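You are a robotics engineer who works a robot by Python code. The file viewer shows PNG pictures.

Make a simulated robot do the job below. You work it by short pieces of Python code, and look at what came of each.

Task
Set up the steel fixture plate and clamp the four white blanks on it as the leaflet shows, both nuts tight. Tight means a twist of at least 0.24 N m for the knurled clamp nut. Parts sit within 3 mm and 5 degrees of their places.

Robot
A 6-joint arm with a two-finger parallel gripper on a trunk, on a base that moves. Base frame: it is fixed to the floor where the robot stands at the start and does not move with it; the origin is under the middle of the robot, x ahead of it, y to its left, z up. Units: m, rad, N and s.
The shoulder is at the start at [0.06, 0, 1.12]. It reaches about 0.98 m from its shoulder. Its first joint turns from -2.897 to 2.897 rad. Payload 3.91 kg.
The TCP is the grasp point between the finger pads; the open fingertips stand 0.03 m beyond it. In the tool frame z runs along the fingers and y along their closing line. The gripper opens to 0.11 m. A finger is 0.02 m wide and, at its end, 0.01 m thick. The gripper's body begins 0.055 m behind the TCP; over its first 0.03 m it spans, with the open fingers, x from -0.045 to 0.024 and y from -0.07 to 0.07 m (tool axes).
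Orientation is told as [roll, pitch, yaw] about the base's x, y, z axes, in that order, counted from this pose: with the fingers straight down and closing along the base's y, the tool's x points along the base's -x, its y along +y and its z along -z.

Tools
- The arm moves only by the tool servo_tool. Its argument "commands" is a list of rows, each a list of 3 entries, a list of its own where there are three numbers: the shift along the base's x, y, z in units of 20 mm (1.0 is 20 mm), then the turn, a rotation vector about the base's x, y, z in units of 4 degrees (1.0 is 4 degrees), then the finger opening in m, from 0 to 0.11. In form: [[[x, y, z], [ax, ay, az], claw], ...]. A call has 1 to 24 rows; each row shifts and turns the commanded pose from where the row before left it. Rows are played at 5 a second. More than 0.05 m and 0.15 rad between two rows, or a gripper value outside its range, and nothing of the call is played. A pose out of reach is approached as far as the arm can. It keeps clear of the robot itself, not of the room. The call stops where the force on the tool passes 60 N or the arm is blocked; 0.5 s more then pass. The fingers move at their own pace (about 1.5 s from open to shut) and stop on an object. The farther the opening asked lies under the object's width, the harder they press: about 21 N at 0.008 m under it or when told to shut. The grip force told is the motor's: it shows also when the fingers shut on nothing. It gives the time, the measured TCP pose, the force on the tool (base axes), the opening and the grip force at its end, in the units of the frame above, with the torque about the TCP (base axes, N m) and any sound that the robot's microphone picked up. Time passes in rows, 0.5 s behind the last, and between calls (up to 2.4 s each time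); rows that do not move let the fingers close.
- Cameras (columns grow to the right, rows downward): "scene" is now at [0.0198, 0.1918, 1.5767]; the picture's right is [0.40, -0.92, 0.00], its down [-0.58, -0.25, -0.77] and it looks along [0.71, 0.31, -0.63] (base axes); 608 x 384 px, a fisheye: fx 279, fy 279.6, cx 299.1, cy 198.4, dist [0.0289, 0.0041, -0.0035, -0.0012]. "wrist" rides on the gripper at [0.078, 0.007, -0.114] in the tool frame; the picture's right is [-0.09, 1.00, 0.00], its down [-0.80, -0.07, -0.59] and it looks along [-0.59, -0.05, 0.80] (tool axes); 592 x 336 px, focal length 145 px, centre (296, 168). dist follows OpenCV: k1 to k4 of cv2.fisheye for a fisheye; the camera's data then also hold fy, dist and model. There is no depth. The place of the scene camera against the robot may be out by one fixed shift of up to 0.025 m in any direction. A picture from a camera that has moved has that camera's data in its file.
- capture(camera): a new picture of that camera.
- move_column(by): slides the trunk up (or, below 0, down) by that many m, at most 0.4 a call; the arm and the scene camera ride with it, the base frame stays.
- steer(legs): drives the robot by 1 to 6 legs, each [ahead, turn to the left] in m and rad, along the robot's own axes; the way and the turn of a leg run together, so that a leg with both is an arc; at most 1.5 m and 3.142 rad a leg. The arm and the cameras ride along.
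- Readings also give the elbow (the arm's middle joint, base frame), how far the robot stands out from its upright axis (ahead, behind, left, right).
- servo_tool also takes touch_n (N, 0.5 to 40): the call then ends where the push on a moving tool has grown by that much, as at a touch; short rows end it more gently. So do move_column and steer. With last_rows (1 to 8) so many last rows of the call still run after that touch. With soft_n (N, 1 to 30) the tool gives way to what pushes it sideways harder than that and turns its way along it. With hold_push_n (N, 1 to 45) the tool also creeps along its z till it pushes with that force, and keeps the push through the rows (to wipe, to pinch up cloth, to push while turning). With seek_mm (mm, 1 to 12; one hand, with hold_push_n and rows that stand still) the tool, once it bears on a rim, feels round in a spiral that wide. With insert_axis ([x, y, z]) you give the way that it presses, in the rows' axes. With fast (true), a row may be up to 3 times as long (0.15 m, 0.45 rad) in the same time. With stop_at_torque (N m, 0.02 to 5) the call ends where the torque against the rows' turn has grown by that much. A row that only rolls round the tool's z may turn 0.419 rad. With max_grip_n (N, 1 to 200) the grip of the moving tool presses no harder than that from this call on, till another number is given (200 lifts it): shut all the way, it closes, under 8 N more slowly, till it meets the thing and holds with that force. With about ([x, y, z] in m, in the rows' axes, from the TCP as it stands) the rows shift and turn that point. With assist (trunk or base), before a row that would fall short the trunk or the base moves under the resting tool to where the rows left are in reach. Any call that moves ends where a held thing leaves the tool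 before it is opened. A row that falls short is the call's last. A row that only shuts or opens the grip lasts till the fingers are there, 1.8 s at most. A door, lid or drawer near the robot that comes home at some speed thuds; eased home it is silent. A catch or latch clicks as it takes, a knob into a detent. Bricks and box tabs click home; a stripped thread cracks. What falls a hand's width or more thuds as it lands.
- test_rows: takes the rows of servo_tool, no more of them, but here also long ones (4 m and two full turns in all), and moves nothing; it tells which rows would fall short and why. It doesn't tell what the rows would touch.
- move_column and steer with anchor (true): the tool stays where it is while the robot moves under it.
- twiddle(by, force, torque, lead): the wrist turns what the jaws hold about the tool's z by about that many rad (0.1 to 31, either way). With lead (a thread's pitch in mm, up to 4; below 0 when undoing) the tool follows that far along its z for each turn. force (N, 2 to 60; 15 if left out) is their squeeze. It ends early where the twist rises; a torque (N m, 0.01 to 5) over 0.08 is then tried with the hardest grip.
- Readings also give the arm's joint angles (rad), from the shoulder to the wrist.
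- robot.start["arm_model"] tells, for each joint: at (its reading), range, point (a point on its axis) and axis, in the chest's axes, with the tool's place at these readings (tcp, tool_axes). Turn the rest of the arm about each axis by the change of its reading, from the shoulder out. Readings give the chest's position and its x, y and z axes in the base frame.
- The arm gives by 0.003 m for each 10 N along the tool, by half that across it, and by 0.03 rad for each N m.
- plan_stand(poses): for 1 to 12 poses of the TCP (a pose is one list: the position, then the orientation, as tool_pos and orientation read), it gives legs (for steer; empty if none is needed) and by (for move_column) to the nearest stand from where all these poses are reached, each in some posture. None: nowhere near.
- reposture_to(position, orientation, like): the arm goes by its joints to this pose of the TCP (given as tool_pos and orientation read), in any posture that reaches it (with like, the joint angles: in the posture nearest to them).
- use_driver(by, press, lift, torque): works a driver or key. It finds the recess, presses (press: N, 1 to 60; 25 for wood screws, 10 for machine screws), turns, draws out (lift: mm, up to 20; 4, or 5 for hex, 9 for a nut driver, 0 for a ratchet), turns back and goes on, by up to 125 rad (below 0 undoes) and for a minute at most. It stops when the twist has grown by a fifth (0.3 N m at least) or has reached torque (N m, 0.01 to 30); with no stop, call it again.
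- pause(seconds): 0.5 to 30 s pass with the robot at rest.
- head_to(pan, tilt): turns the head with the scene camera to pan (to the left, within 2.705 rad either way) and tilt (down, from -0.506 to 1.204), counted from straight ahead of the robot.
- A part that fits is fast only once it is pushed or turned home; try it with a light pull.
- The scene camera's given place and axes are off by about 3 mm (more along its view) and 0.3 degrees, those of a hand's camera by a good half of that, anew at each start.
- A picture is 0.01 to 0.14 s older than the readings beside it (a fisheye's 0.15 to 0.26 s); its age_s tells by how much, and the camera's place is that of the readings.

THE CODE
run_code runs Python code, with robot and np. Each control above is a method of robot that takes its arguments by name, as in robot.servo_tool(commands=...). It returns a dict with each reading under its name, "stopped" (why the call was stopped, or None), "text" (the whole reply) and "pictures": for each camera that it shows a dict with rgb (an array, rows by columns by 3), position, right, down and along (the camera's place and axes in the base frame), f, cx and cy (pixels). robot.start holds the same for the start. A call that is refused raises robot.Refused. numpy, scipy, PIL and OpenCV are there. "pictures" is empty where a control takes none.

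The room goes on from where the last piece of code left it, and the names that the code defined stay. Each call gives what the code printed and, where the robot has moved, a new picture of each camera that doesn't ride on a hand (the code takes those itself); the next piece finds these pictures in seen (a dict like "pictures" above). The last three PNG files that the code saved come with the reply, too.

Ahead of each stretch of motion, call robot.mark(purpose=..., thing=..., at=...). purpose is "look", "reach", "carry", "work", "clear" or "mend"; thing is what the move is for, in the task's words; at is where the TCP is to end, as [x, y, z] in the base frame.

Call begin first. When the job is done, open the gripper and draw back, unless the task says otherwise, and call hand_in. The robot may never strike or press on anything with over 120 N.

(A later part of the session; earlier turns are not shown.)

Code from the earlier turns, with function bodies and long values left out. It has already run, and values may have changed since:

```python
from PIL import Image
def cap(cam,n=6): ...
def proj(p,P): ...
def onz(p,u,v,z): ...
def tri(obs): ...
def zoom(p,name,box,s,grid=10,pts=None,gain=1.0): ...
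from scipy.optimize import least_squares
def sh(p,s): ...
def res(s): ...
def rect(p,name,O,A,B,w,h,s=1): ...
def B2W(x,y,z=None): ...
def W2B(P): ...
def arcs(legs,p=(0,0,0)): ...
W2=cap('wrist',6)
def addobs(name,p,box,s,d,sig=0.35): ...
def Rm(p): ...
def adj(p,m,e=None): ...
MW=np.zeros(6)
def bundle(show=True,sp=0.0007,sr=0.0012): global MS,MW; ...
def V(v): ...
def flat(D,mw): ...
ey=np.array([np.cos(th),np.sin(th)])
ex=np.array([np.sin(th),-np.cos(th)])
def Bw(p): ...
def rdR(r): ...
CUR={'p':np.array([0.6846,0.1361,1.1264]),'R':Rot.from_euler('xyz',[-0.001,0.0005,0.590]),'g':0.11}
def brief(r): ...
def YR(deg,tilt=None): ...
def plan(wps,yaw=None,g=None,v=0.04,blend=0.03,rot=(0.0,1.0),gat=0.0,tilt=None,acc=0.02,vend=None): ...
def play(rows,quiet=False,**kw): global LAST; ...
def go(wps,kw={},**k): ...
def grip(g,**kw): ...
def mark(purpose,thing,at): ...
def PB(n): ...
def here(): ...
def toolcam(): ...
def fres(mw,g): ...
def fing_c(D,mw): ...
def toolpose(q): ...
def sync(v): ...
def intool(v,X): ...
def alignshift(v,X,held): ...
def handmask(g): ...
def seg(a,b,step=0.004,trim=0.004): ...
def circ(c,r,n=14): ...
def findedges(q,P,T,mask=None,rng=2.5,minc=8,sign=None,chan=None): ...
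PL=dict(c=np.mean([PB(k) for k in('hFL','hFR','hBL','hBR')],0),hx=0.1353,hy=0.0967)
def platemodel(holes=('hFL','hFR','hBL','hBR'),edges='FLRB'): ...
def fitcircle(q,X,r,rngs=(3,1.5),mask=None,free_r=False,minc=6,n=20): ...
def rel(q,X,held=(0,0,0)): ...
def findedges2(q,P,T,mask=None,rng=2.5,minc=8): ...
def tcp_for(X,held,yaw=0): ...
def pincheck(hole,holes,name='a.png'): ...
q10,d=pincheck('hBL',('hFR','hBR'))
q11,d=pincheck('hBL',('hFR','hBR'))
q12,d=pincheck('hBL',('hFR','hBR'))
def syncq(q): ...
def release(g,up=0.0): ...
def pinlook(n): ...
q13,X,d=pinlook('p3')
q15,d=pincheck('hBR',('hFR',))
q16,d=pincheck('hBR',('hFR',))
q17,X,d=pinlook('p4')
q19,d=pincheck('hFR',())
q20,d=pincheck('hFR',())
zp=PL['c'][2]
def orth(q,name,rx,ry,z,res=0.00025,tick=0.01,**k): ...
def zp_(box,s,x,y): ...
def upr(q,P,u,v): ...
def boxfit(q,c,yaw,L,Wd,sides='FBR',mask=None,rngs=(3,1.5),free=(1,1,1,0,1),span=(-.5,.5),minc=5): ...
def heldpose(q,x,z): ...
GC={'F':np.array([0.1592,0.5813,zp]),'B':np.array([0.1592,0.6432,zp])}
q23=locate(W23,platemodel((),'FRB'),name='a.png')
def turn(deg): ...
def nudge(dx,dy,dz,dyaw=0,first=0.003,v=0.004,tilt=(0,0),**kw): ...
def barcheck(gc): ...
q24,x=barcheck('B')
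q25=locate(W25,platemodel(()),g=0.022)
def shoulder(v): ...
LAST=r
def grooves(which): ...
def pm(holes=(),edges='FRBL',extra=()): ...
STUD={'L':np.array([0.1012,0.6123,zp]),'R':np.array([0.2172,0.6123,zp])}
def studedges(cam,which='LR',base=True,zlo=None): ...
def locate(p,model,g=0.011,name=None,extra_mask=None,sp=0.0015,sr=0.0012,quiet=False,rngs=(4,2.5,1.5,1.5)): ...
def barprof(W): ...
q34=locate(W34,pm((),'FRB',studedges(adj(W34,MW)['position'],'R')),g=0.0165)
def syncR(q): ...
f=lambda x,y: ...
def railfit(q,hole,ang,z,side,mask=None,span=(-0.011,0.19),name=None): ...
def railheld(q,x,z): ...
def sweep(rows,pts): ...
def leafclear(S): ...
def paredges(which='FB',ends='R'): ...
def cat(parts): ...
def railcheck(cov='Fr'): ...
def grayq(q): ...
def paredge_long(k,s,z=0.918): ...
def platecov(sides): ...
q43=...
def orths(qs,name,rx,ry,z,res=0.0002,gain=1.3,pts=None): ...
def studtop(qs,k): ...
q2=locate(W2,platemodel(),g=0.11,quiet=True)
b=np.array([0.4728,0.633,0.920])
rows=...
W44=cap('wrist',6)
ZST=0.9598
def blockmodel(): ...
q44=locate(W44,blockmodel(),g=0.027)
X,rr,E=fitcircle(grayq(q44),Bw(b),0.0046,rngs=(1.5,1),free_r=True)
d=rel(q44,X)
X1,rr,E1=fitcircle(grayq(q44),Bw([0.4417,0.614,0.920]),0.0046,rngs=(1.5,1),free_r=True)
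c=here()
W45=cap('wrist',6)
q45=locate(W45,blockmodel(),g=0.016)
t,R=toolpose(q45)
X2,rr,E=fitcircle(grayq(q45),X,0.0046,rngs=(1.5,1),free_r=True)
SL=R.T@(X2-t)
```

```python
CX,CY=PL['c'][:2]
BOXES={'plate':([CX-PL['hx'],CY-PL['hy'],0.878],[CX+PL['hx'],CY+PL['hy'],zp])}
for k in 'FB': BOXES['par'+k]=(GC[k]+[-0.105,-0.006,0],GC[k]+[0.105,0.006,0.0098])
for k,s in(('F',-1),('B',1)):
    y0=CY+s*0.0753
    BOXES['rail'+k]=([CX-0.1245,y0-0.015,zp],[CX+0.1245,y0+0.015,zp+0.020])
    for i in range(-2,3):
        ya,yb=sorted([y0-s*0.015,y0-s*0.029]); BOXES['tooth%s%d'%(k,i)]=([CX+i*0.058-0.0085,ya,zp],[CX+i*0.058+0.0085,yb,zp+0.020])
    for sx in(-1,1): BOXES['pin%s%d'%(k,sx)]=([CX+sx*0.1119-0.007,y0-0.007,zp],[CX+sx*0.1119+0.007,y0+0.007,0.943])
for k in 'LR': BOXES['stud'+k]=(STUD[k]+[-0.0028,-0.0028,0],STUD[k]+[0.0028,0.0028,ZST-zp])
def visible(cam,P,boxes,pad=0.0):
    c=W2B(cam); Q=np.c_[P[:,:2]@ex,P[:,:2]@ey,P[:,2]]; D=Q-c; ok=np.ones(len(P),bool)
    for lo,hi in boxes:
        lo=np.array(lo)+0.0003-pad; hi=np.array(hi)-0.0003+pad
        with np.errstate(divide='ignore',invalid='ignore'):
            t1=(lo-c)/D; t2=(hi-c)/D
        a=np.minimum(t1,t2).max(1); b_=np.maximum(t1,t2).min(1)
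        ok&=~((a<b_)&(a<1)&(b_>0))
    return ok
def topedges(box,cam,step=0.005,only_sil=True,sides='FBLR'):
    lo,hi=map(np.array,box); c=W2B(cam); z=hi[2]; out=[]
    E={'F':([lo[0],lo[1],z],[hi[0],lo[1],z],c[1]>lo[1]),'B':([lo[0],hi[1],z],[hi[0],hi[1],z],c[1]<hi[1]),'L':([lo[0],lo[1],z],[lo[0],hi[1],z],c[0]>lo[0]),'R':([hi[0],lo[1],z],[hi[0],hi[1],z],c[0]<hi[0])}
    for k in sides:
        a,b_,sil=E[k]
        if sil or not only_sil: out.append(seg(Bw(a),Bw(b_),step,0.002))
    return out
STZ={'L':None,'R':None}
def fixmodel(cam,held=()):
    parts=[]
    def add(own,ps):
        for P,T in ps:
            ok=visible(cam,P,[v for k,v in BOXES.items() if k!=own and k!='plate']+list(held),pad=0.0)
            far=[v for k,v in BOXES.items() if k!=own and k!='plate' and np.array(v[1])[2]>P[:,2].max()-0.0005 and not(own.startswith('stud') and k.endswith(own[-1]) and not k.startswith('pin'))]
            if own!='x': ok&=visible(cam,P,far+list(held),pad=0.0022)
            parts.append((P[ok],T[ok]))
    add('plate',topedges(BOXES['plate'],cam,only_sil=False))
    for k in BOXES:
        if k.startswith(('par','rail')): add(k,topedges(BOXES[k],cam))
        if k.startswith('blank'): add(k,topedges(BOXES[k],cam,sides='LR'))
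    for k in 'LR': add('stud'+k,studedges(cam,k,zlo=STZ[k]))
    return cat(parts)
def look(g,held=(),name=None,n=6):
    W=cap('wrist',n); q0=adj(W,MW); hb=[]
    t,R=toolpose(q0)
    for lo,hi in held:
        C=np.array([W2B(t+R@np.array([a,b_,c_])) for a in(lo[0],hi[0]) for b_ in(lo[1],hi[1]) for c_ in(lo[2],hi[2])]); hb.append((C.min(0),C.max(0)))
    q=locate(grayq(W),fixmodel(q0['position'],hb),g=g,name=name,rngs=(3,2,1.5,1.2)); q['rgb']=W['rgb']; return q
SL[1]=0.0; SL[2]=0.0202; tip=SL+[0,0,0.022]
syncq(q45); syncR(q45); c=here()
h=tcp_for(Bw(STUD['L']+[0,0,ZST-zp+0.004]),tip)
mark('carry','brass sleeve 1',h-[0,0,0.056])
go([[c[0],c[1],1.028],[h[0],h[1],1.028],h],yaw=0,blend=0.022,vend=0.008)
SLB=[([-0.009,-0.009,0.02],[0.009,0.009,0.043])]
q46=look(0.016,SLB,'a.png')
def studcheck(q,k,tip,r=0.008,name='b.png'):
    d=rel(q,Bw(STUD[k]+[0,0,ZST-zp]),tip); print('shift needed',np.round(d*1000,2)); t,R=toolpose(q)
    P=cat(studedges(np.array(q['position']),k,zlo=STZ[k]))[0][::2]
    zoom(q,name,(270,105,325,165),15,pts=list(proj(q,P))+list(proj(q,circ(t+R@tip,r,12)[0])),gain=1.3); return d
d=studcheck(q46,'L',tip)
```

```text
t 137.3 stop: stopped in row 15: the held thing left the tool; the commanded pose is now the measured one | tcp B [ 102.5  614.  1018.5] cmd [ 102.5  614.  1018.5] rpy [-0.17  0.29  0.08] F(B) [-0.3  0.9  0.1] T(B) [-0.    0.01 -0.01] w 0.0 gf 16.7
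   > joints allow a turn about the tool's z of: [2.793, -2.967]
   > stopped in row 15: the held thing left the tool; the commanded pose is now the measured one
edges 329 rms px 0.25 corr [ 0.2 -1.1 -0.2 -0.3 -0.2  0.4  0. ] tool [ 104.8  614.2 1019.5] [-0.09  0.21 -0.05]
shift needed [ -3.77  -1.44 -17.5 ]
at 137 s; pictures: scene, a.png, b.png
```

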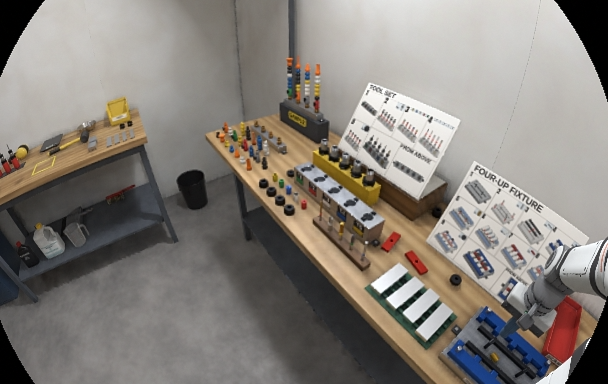

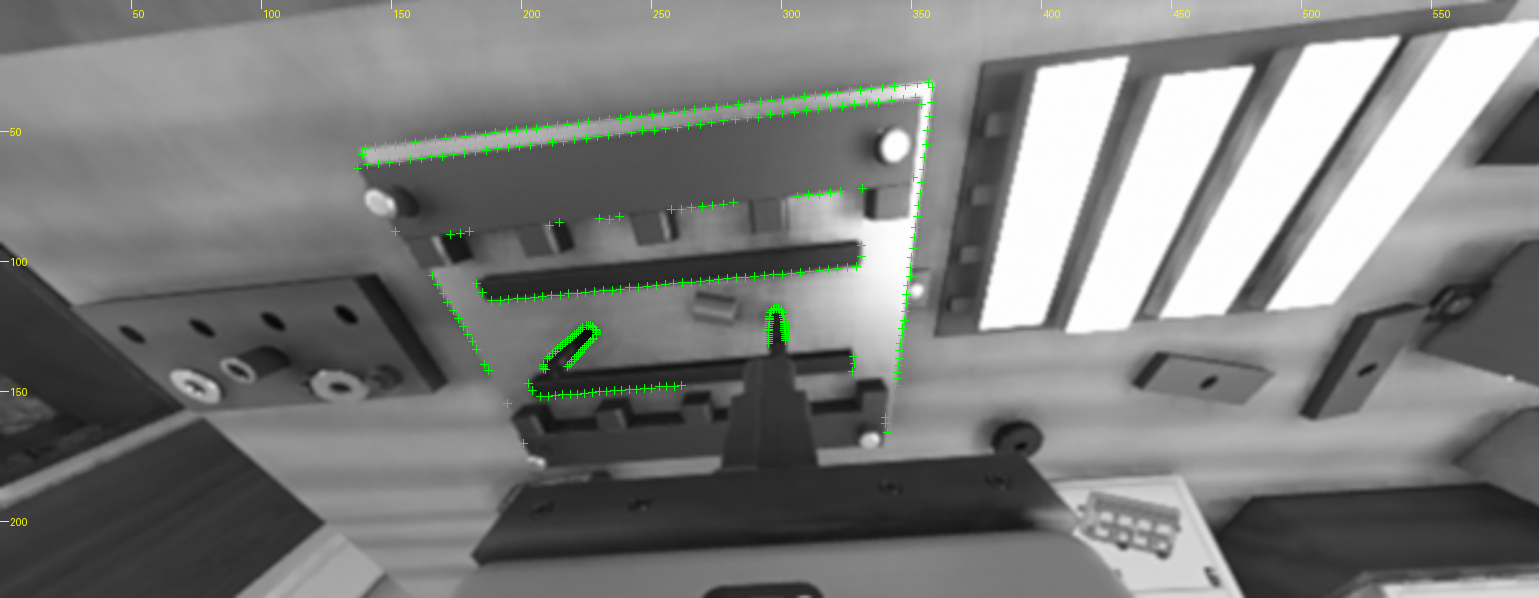

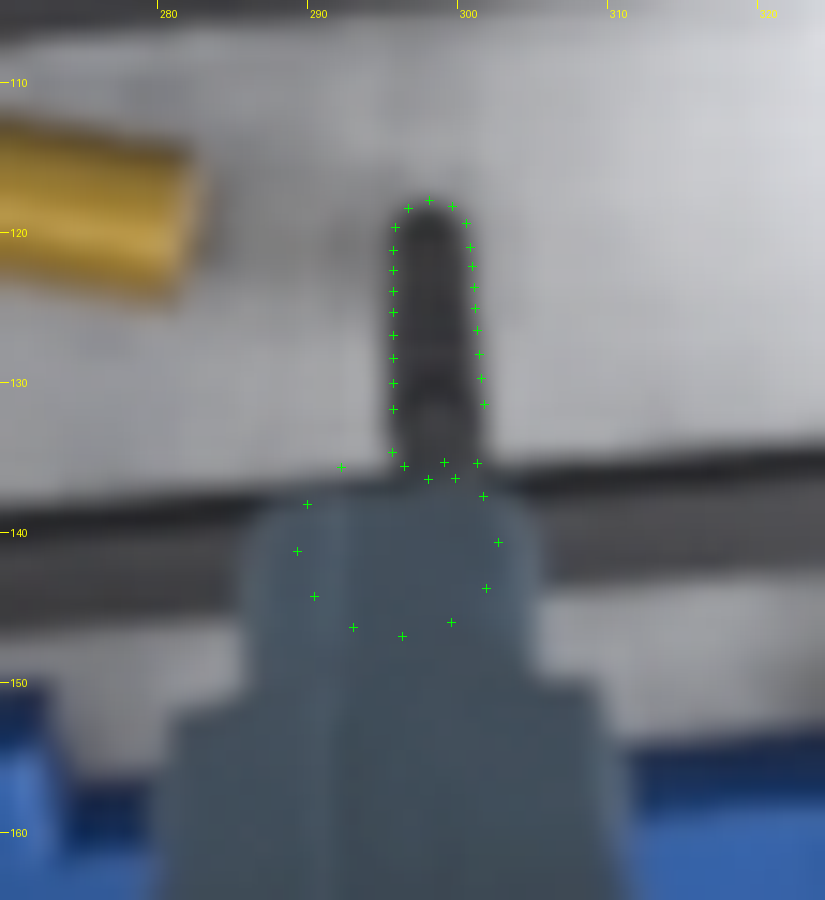

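```python
print(LAST['text'])
q47=look(0.0,n=8)
orth(q47,'a.png',(0.08,0.20),(0.565,0.66),zp+0.008,res=0.0001,gain=1.2);
zoom(q47,'b.png',(120,20,380,190),6,gain=1.2)
S=cap('scene',8); zoom(S,'c.png',(430,300,560,384),10,gain=1.4)
```

```text
t: 137.3
tool_pos: [0.5746, 0.2396, 1.0185]
orientation: [-0.003, 0.005, 0.562]
force: [0.6, 0.7, 0.1]
wrist_torque: [0.01, 0.01, -0.01]
gripper_width: 0.0
grip_force: 16.7
joint angles: [0.48, 0.054, 0.0, 2.264, -0.003, 0.827, 0.084]
elbow: [0.3368, 0.0619, 1.4476]
joints allow a turn about the tool's z of: [2.793, -2.967]
trunk travel left (down, up): [-0.475, 0.135]
robot x, y, heading: [0.265, -0.0242, 1.125]
stands out: [0.435, 0.26, 0.273, 0.263]
chest position: [0.264, -0.0271, 1.0504]
chest axes: [[0.4323, 0.9017, -0.0003], [-0.9017, 0.4323, 0.0001], [0.0002, 0.0002, 1.0]]
head pan, tilt: [0.41, 0.684]
stopped in row 15: the held thing left the tool; the commanded pose is now the measured one
edges 337 rms px 0.24 corr [ 0.2 -1.1 -0.3 -0.4 -0.2  0.4  0. ] tool [ 104.8  614.2 1019.4] [-0.1   0.22 -0.05]
at 137 s; pictures: a.png, b.png, c.png
```

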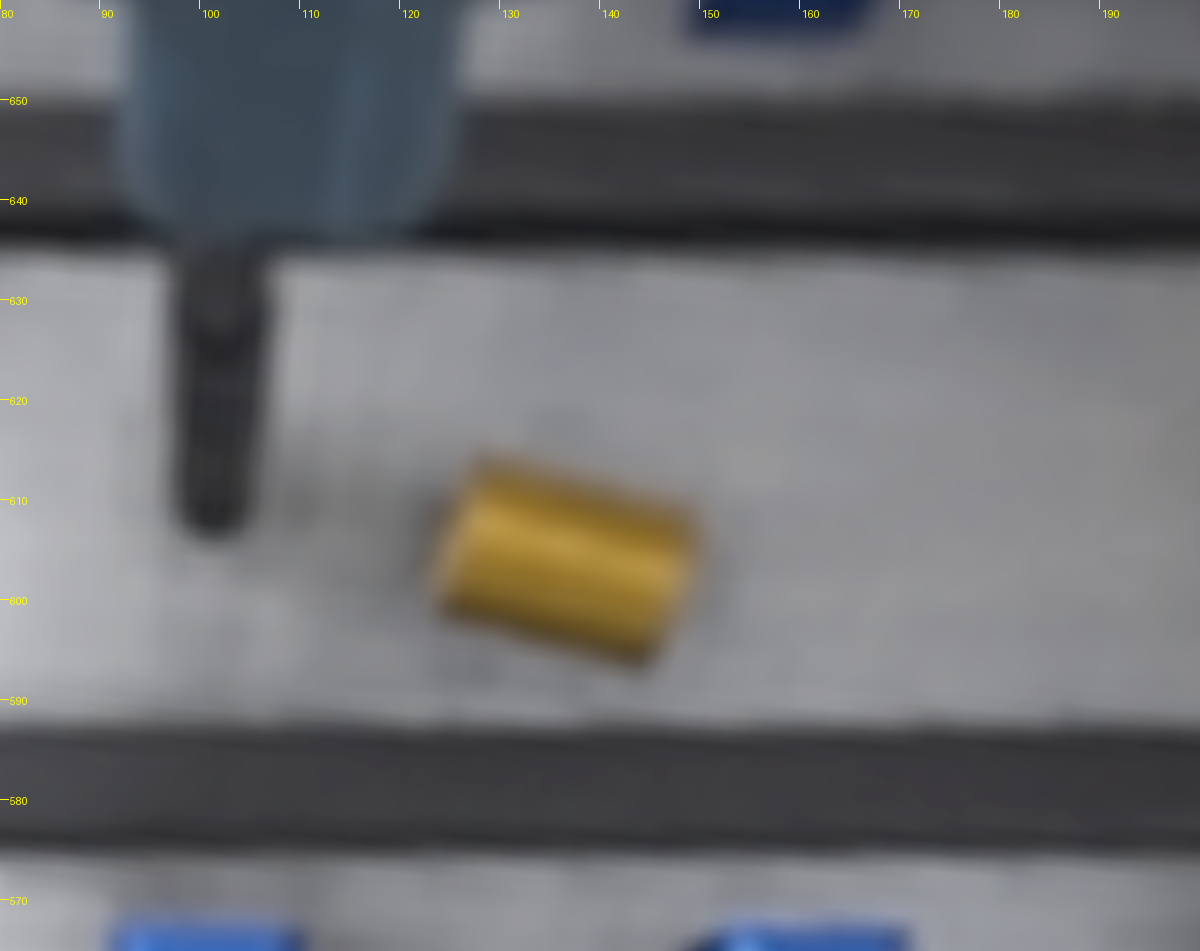

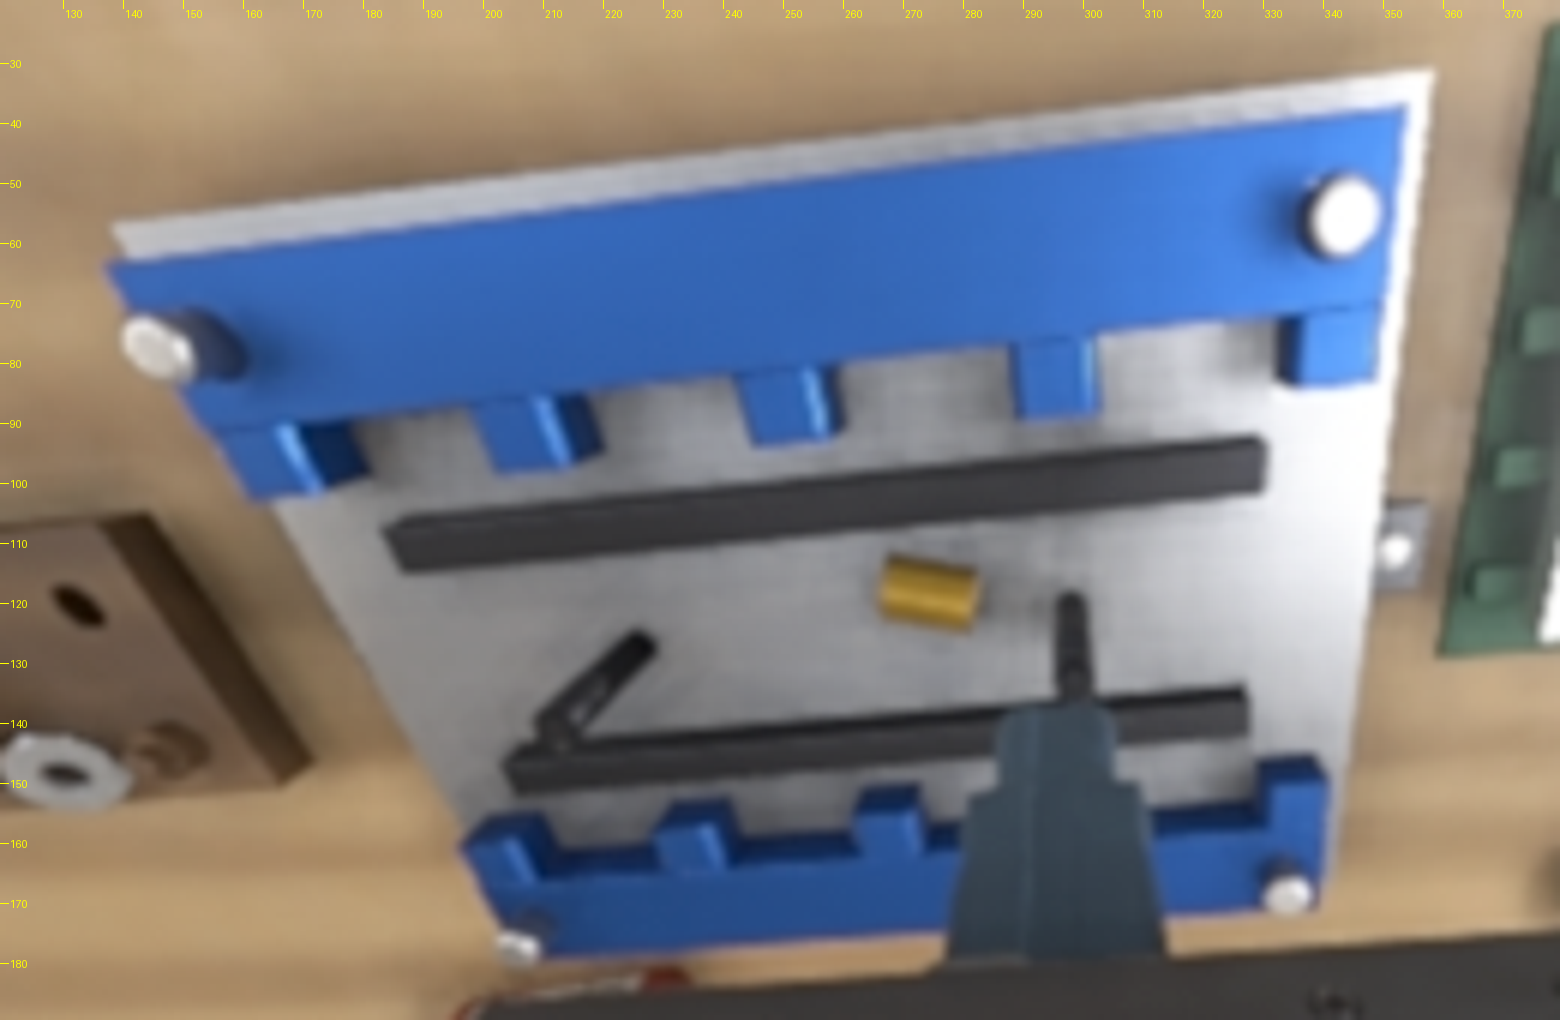

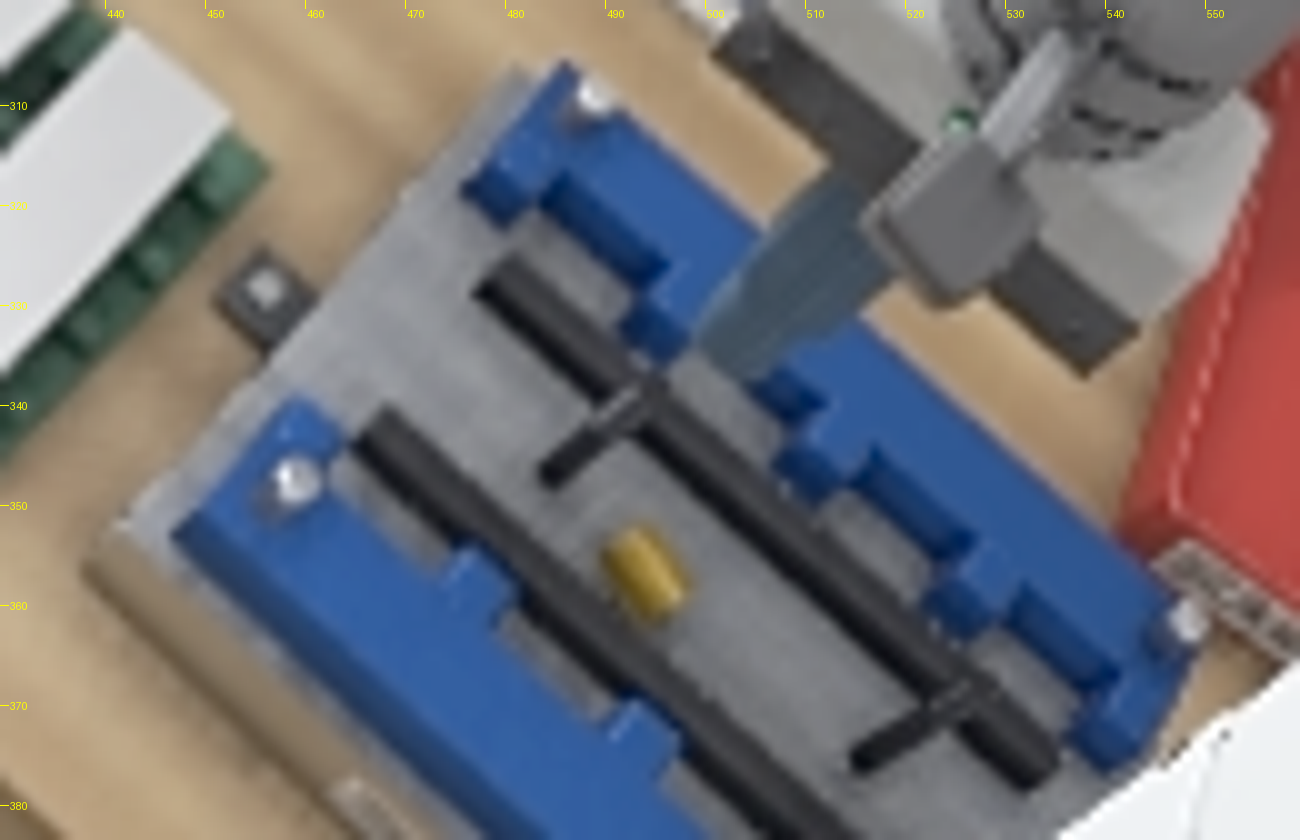

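```python
syncq(q47); syncR(q47)
SC=np.array([0.1367,0.6035]); sa=np.radians(-15); su=np.array([np.cos(sa),np.sin(sa)]); sv=np.array([-su[1],su[0]])
gp=SC+0.0032*sv+0.0008*su
mark('mend','brass sleeve 1',[gp[0],gp[1],0.9415])
go([[gp[0],gp[1],1.005],[gp[0],gp[1],0.972]],yaw=-15,g=0.028,v=0.014,acc=0.01,blend=0.012,rot=(0,0.55))
q48=look(0.028)
t,R=toolpose(q48)
fp=[W2B(t+R@[a,b_,0.03])[:2] for a in(-.01,.01) for b_ in(-.0305,-.0255,-.015,.015,.0255,.0305)]
orth(q48,'a.png',(0.08,0.20),(0.565,0.66),zp+0.008,res=0.0001,gain=1.2,pts=fp);
```

```text
t 138.9 stop: None | tcp B [137.3 606.8 970.4] cmd [138.3 606.4 972. ] rpy [ -0.06   0.23 -14.87] F(B) [-0.2  0.7  0. ] T(B) [-0.02 -0.03  0.01] w 0.0281 gf 0.0
   > joints allow a turn about the tool's z of: [2.618, -3.142]
edges 268 rms px 0.24 corr [ 0.5 -0.6 -0.1 -0.1  0.2  0.2 -0. ] tool [138.3 606.6 971.5] [ -0.05   0.15 -14.88]
at 139 s; pictures: scene, a.png
```

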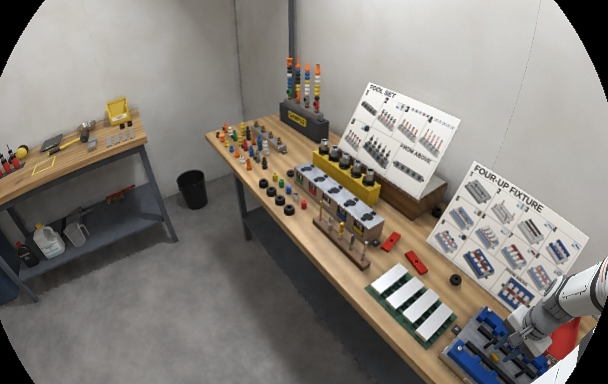

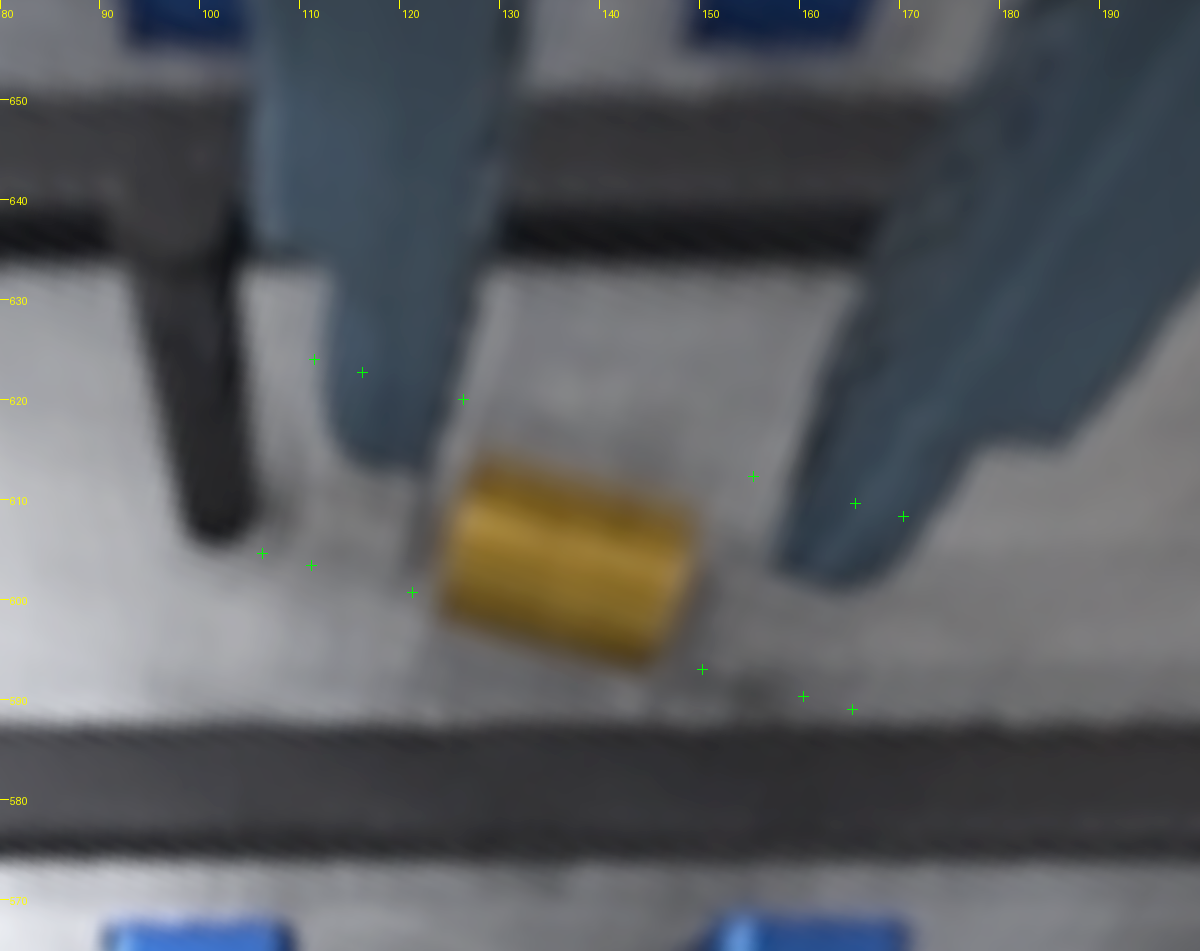

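```python
syncq(q48); syncR(q48)
r=nudge(0,0,0.9415-here()[2],0,first=0.005,v=0.005,touch_n=5)
if not r['stopped']:
    grip(0.0)
    q49=look(0.022); t,R=toolpose(q49)
    orth(q49,'a.png',(0.09,0.19),(0.575,0.65),zp+0.008,res=0.0001,gain=1.4,pts=[W2B(t)[:2]]);
```

```text
t 140.6 stop: None | tcp B [138.1 606.3 941.2] cmd [138.3 606.6 941.5] rpy [  0.     0.23 -14.87] F(B) [-0.   0.5  0.1] T(B) [ 0.   -0.01  0.02] w 0.0281 gf 0.0
   > joints allow a turn about the tool's z of: [2.793, -3.142]
t 141.3 stop: None | tcp B [138.1 606.3 941. ] cmd [138.3 606.6 941.5] rpy [  0.     0.23 -14.87] F(B) [0.2 0.3 1.1] T(B) [ 0.02 -0.01 -0.02] w 0.0226 gf 21.5
   > mean force: [0.34, 0.02, 0.14]
   > joints allow a turn about the tool's z of: [2.793, -3.142]
edges 221 rms px 0.22 corr [ 1.7 -0.  -0.4  0.3 -0.1  0.2 -0.1] tool [139.2 606.1 942.2] [  0.05   0.16 -14.85]
at 141 s; pictures: scene, a.png
```

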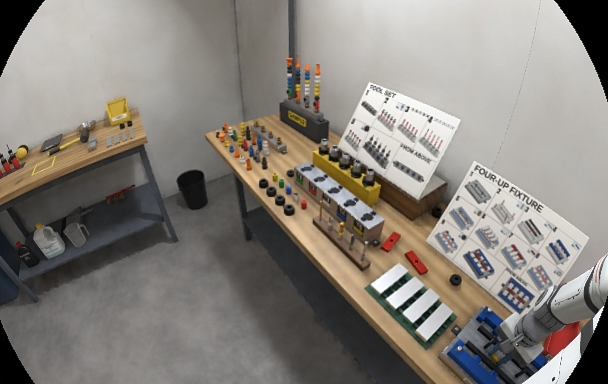

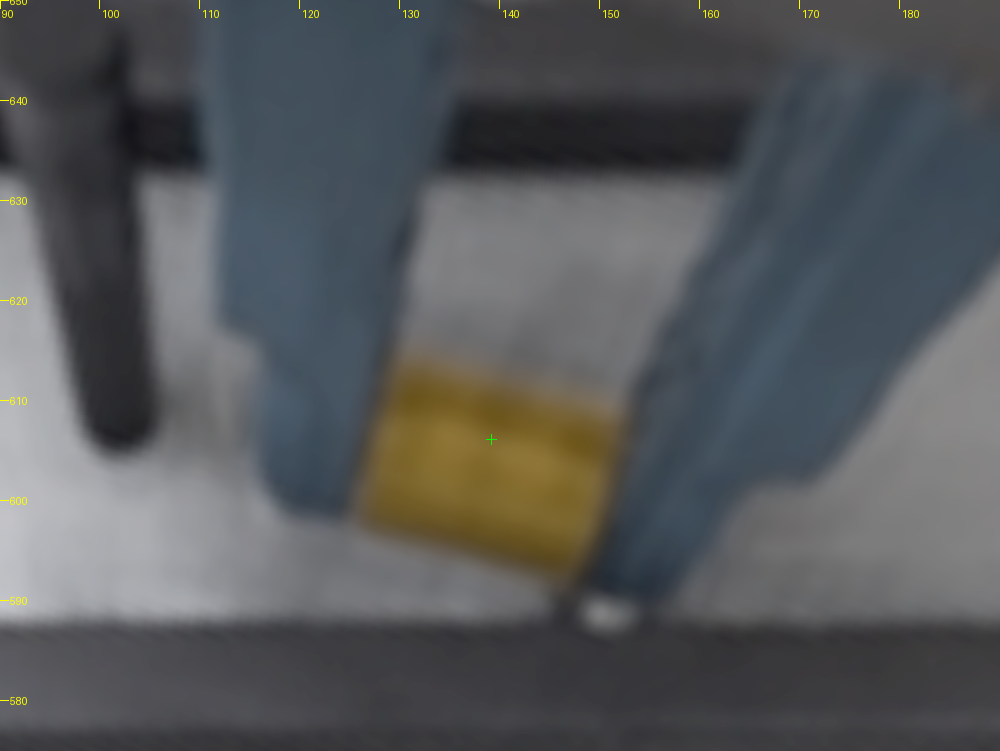

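```python
syncq(q49); syncR(q49); c=here()
mark('mend','brass sleeve 1',[0.1415,0.6153,c[2]])
go([[c[0],c[1]+0.001,c[2]+0.004],[0.1415,0.6153,c[2]+0.004],[0.1415,0.6153,c[2]+0.002]],yaw=0,v=0.006,acc=0.005,blend=0.003,rot=(0.1,0.85))
q50=look(0.022); syncq(q50); c=here()
r=nudge(0.1415-c[0],0.6153-c[1],-0.004,0,first=0.001,v=0.001,touch_n=2)
release(0.029)
q51=look(0.029); t,R=toolpose(q51)
orth(q51,'a.png',(0.09,0.19),(0.575,0.65),zp+0.008,res=0.0001,gain=1.4,pts=[W2B(t)[:2]]);
```

```text
t 142.6 stop: None | tcp B [138.9 615.2 943.8] cmd [141.5 615.3 944.2] rpy [-0.06 -0.06 -0.15] F(B) [1.  0.2 1.4] T(B) [ 0.03 -0.01 -0.01] w 0.0227 gf 21.4
   > joints allow a turn about the tool's z of: [2.967, -2.967]
edges 269 rms px 0.27 corr [ 0.8  0.4  0.1  0.2 -0.1  0.9 -0.1] tool [141.7 615.3 943.5] [-0.12 -0.11 -0.14]
t 143.7 stop: stopped in row 3: the force on the tool changed by as much as was asked; the commanded pose now lies on the row's line, as far along as the tool got | tcp B [138.1 616.5 942.1] cmd [138.1 616.5 942.1] rpy [-0.06 -0.06 -0.15] F(B) [-0.5  0.5  0.9] T(B) [0.02 0.01 0.03] w 0.0227 gf 21.2
   > joints allow a turn about the tool's z of: [2.967, -2.967]
   > stopped in row 3: the force on the tool changed by as much as was asked; the commanded pose now lies on the row's line, as far along as the tool got
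edges 261 rms px 0.26 corr [ 2.   0.2  0.   0.1 -0.5  0.3 -0.1] tool [141.3 615.9 941.9] [-0.08 -0.07 -0.19]
at 144 s; pictures: scene, a.png
```

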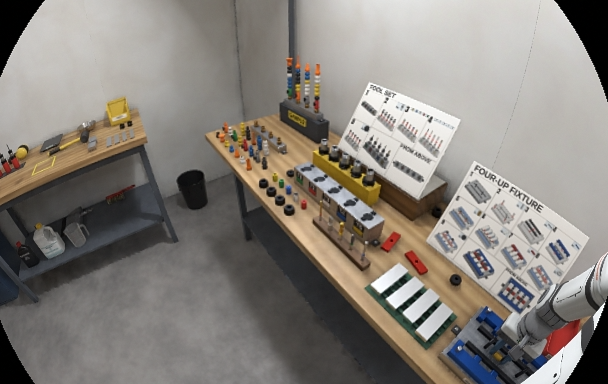

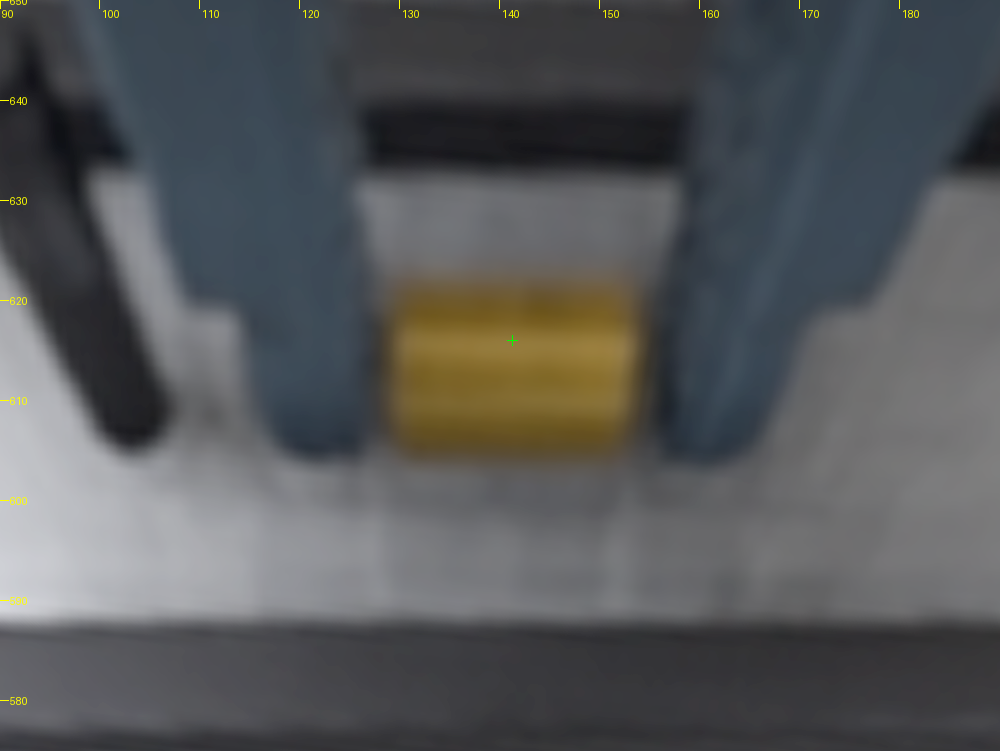

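```python
syncq(q51); syncR(q51); c=here()
al=np.radians(30); x0=0.1396
fin=np.array([x0+0.031*np.sin(al),0.6127,0.914+0.031*np.cos(al)])
rows=plan([[c[0],c[1],1.0],[fin[0],fin[1],1.0],fin+[0,0,0.018]],yaw=90,tilt=(0,30),g=0.022,blend=0.02,v=0.02,acc=0.012,vend=0.008,rot=(0.2,0.82),gat=0.3)
print(len(rows),robot.test_rows(commands=rows)['text'])
# the pose on the stud, as one long row from here
Rb=YR(90,(0,-60)); pb=Bw([0.101-0.027,0.6123,0.94])
print(robot.test_rows(commands=[[[float(a) for a in (pb+[0,0,0.06]-CUR['p'])/0.02],[float(a) for a in (Rb*CUR['R'].inv()).as_rotvec()/np.radians(4)],0.0],[[0,0,-3.0],[0,0,0],0.0]])['text'])
```

```text
20 every row is in reach
every row is in reach
at 144 s; pictures: scene
```

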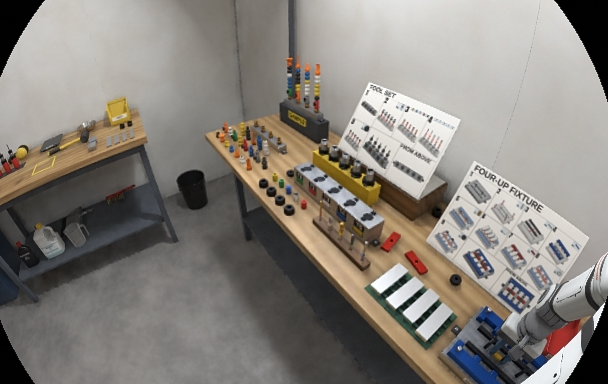

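```python
def handpts(g):
    P=[]
    for s in(-1,1):
        for z in np.arange(-0.055,0.0311,0.004):
            w=0.0105 if z>0.010 else 0.0158
            for xx in(-.01,-.005,0,.005,.01):
                for yy in(g/2,g/2+w/2,g/2+w): P.append([xx,s*yy,z])
    for z in(-0.055,-0.07,-0.085,-0.11):
        for xx in np.linspace(-0.045,0.024,12):
            for yy in np.linspace(-0.06,0.06,21): P.append([xx,yy,z])
    for xx in(0.06,0.08,0.10):
        for yy in(-0.015,0.007,0.03):
            for z in(-0.10,-0.135): P.append([xx,yy,z])
    return np.array(P)
def clearance(rows,g,skip=(),extra={}):
    S=sweep(rows,handpts(g)).reshape(-1,3); out={}
    for k,(lo,hi) in {**BOXES,**extra}.items():
        if k in skip: continue
        lo=np.array(lo,float);hi=np.array(hi,float)
        if k.startswith('stud'): lo=lo-[0.0012,0.0012,0]; hi=hi+[0.0012,0.0012,0]
        out[k]=np.linalg.norm(np.maximum(np.maximum(lo-S,S-hi),0),axis=1).min()
    print({k:round(float(v)*1000,1) for k,v in sorted(out.items(),key=lambda a:a[1])[:5]},'lowest',round(S[:,2].min()*1000,1),'leaflet',round(leafclear(S)*1000))
    return min(out.values())
if clearance(rows,0.029)>0.003:
    mark('mend','brass sleeve 1',fin)
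    play(rows)
    q52=look(0.022,name='b.png'); t,R=toolpose(q52); print('tip',np.round(W2B(t+R@[0,0,0.031])*1000,1))
    P,T=circ(np.zeros(3),0.008,12); ring=lambda xx: np.array([Bw([xx,0.6127+a[0],0.9161+a[1]]) for a in P])
    zoom(q52,'a.png',(255,95,340,175),12,pts=np.vstack([proj(q52,ring(0.130)),proj(q52,ring(0.1526))]),gain=1.3)
```

```text
{'studL': 5.2, 'plate': 5.4, 'parB': 10.8, 'parF': 10.8, 'toothB0': 21.0} lowest 913.5 leaflet 178
t 148.6 stop: None | tcp B [152.4 612.  959.1] cmd [155.1 612.7 958.8] rpy [ -0.23 -29.74  89.92] F(B) [-0.6  0.4  0.6] T(B) [-0.04 -0.04  0.  ] w 0.0219 gf 0.0
   > joints allow a turn about the tool's z of: [5.411, -0.524]
edges 215 rms px 0.25 corr [ 1.9 -2.7  0.6  0.3 -0.6  1.3 -0.1] tool [155.3 611.8 959.1] [ -0.28 -29.89  89.89]
tip [139.8 611.9 932.2]
at 149 s; pictures: scene, b.png, a.png
```

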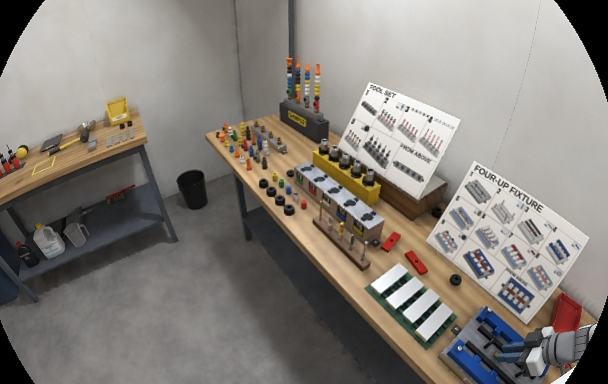

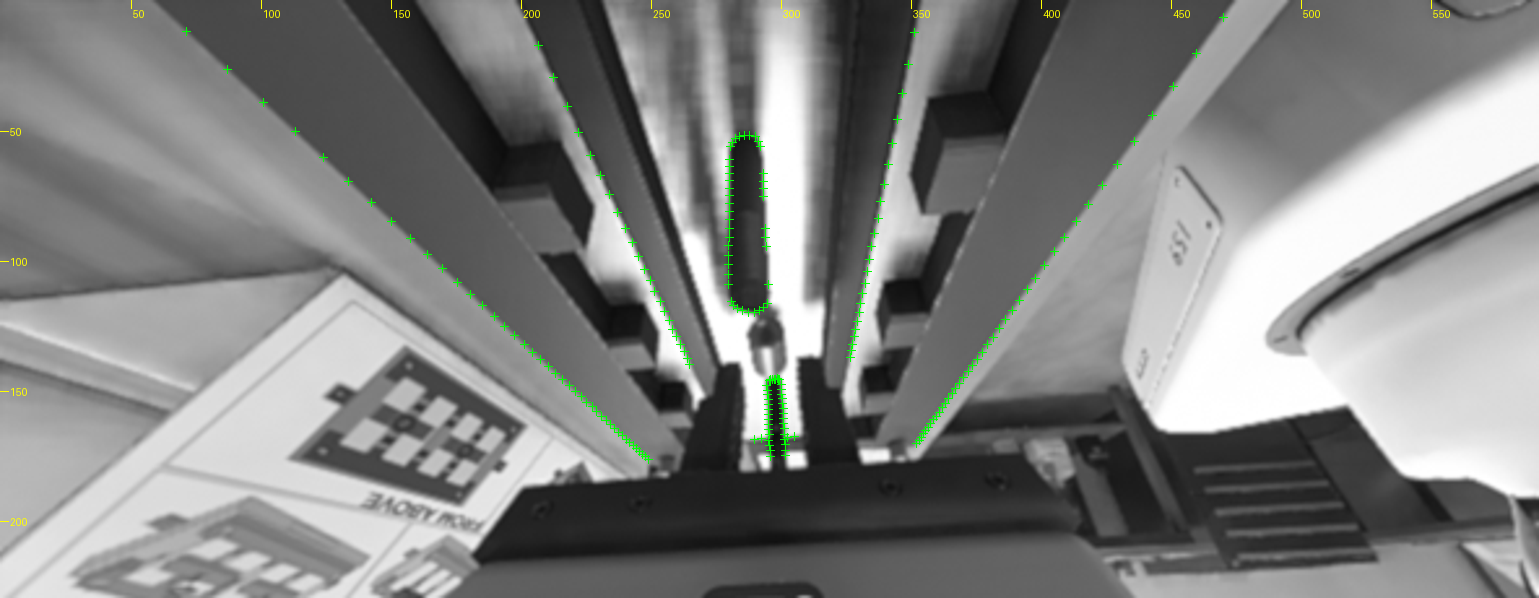

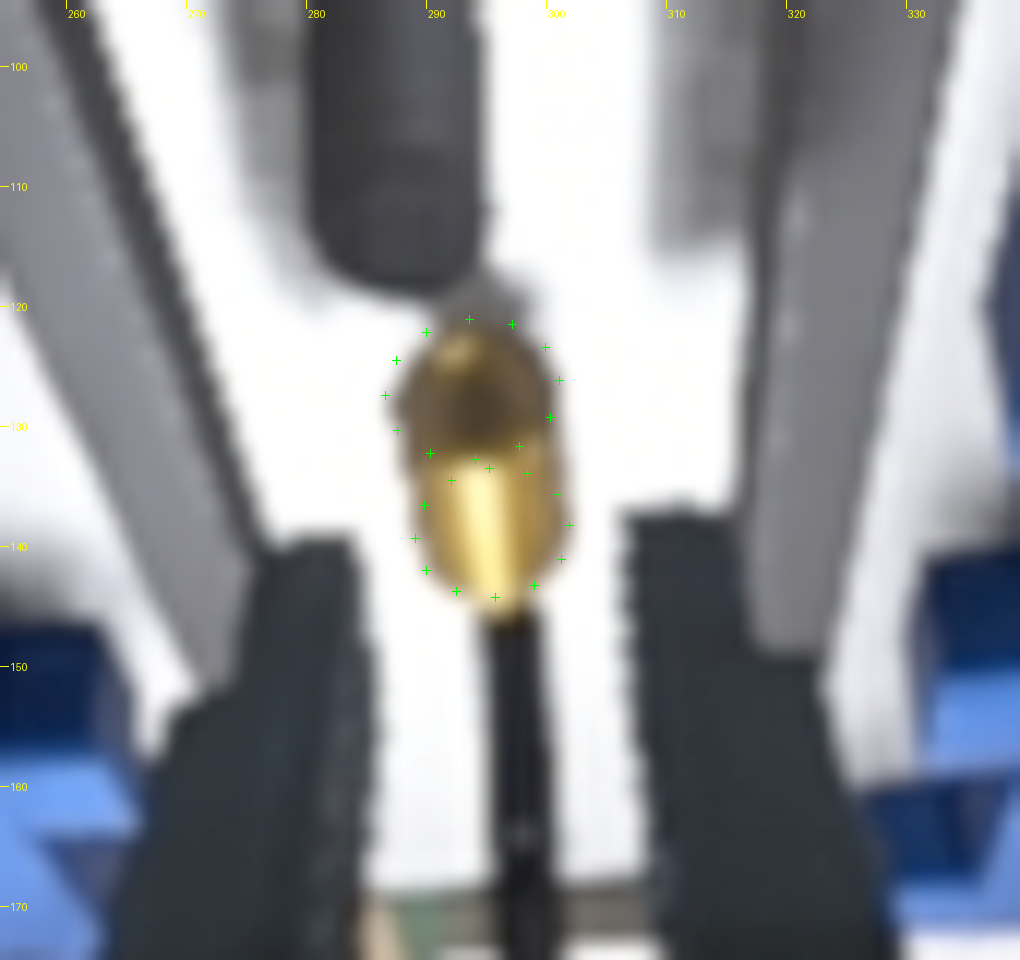

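```python
syncq(q52); syncR(q52)
r=nudge(-0.0002,0.0005,-0.0182,0,first=0.004,v=0.004,touch_n=3)
grip(0.0)
q53=look(0.016); t,R=toolpose(q53); print('tip',np.round(W2B(t+R@[0,0,0.031])*1000,1))
yy=W2B(t+R@[0,0,0.026])[1]
ring=lambda xx: np.array([Bw([xx,yy+a[0],0.9161+a[1]]) for a in P])
zoom(q53,'a.png',(265,115,330,170),15,pts=np.vstack([proj(q53,ring(0.130)),proj(q53,ring(0.1526))]),gain=1.3)
```

```text
t 149.9 stop: None | tcp B [153.4 613.5 941. ] cmd [155.1 612.3 940.9] rpy [ -0.17 -29.79  89.92] F(B) [-0.1  0.2  3.4] T(B) [-0.03  0.05  0.  ] w 0.0219 gf 0.2
   > joints allow a turn about the tool's z of: [5.411, -0.524]
t 150.5 stop: None | tcp B [152.6 612.5 941.8] cmd [155.1 612.3 940.9] rpy [ 6.000e-02 -2.979e+01  9.004e+01] F(B) [ 0.9 -0.8  4.3] T(B) [-0.1   0.01  0.01] w 0.0146 gf 21.3
   > mean force: [-1.04, -0.56, 3.88]
   > joints allow a turn about the tool's z of: [5.411, -0.524]
edges 139 rms px 0.21 corr [ 1.   0.8  0.   0.   0.5  0.3 -0.4] tool [153.1 612.3 941.6] [  0.14 -30.01  89.8 ]
tip [137.6 612.3 914.8]
at 151 s; pictures: scene, a.png
```

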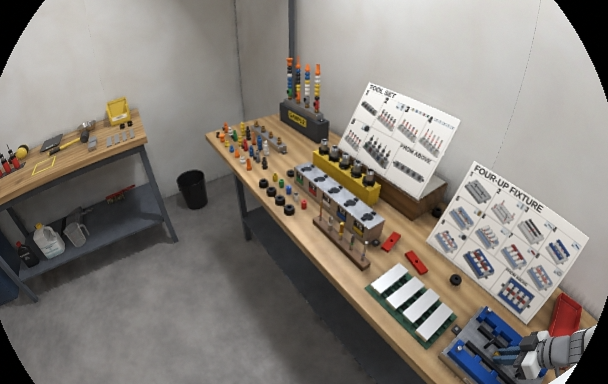

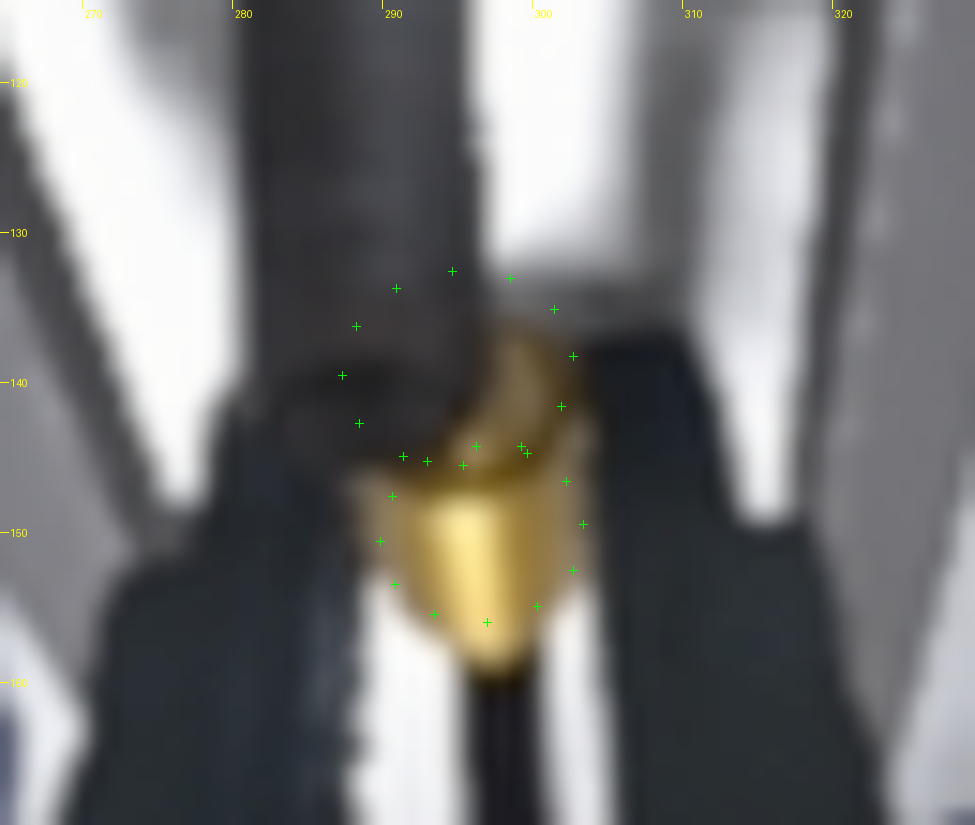

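```python
t,R=toolpose(q53)
SA=R.T@(Bw([0.1300,yy,0.9163])-t); SB=R.T@(Bw([0.1526,yy,0.9163])-t); SA[1]=SB[1]=0; print(np.round(SA*1000,1),np.round(SB*1000,1))
syncq(q53); syncR(q53); c=here()
Rt=YR(90,(0,-60)).as_matrix()@np.diag([-1,1,-1]); print('axis',W2B(Rt@(SB-SA)))
h=W2B(Bw(STUD['L']+[0,0,ZST-zp+0.005])-Rt@SA); print(h)
rows=plan([[c[0],c[1],1.018],[h[0],h[1],1.012],h],yaw=90,tilt=(0,-60),blend=0.02,v=0.014,acc=0.008,vend=0.005,rot=(0.2,0.88))
print(len(rows),robot.test_rows(commands=rows[:24])['text'])
Ssl=sweep(rows,np.array([SA,SB])).reshape(-1,3); print('sleeve to stud',np.linalg.norm(Ssl-(STUD['L']+[0,0,ZST-zp]),axis=1).min())
clearance(rows,0.0146)
```

```text
[-7.4  0.  33.5] [12.2  0.  22.2]
axis [-5.97757920e-06  2.59682488e-18  2.25999423e-02]
[0.07576138 0.6123     0.98792153]
18 every row is in reach
sleeve to stud 0.0050000000000003375
{'plate': 4.4, 'studL': 6.1, 'parB': 7.1, 'parF': 7.1, 'studR': 21.9} lowest 912.5 leaflet 170
at 151 s; pictures: scene
```

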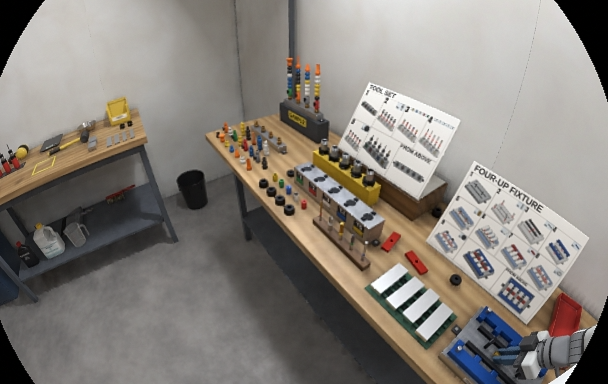

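```python
mark('mend','brass sleeve 1',h-[0,0,0.052])
r=play(rows)
q54=look(0.015,[([-0.016,-0.009,0.012],[0.018,0.009,0.043])],name='b.png'); t,R=toolpose(q54)
def ringt(C,ax,r,n=12):
    ax=ax/np.linalg.norm(ax); u=np.cross(ax,[0,1,0]); u/=np.linalg.norm(u); v=np.cross(ax,u); a=np.arange(n)*2*np.pi/n
    return C+r*(np.cos(a)[:,None]*u+np.sin(a)[:,None]*v)
tc=toolcam()
pts=np.vstack([proj(tc,ringt(SA,SB-SA,0.008)),proj(tc,ringt(SB,SB-SA,0.008)),proj(q54,cat(studedges(np.array(q54['position']),'L'))[0][::2])])
zoom(q54,'a.png',(268,120,328,182),15,pts=pts,gain=1.2)
print('shift',np.round(rel(q54,Bw(STUD['L']+[0,0,ZST-zp]),SA)*1000,2))
S54=cap('scene',8); zoom(S54,'c.png',(455,300,535,365),14,gain=1.4)
```

```text
t 154.5 stop: None | tcp B [ 72.9 614.1 985.1] cmd [ 75.8 612.3 987.9] rpy [ 0.4  59.99 90.44] F(B) [ 0.9 -1.2  1.5] T(B) [-0.02 -0.06 -0.03] w 0.0145 gf 20.7
   > joints allow a turn about the tool's z of: [3.316, -2.443]
edges 186 rms px 0.22 corr [-1.1  2.2 -1.4  0.6  0.4 -0.2  0.1] tool [ 75.2 612.5 986.9] [ 0.3  59.81 90.26]
shift [ 0.6  -0.17 -3.89]
at 155 s; pictures: scene, b.png, a.png, c.png
```

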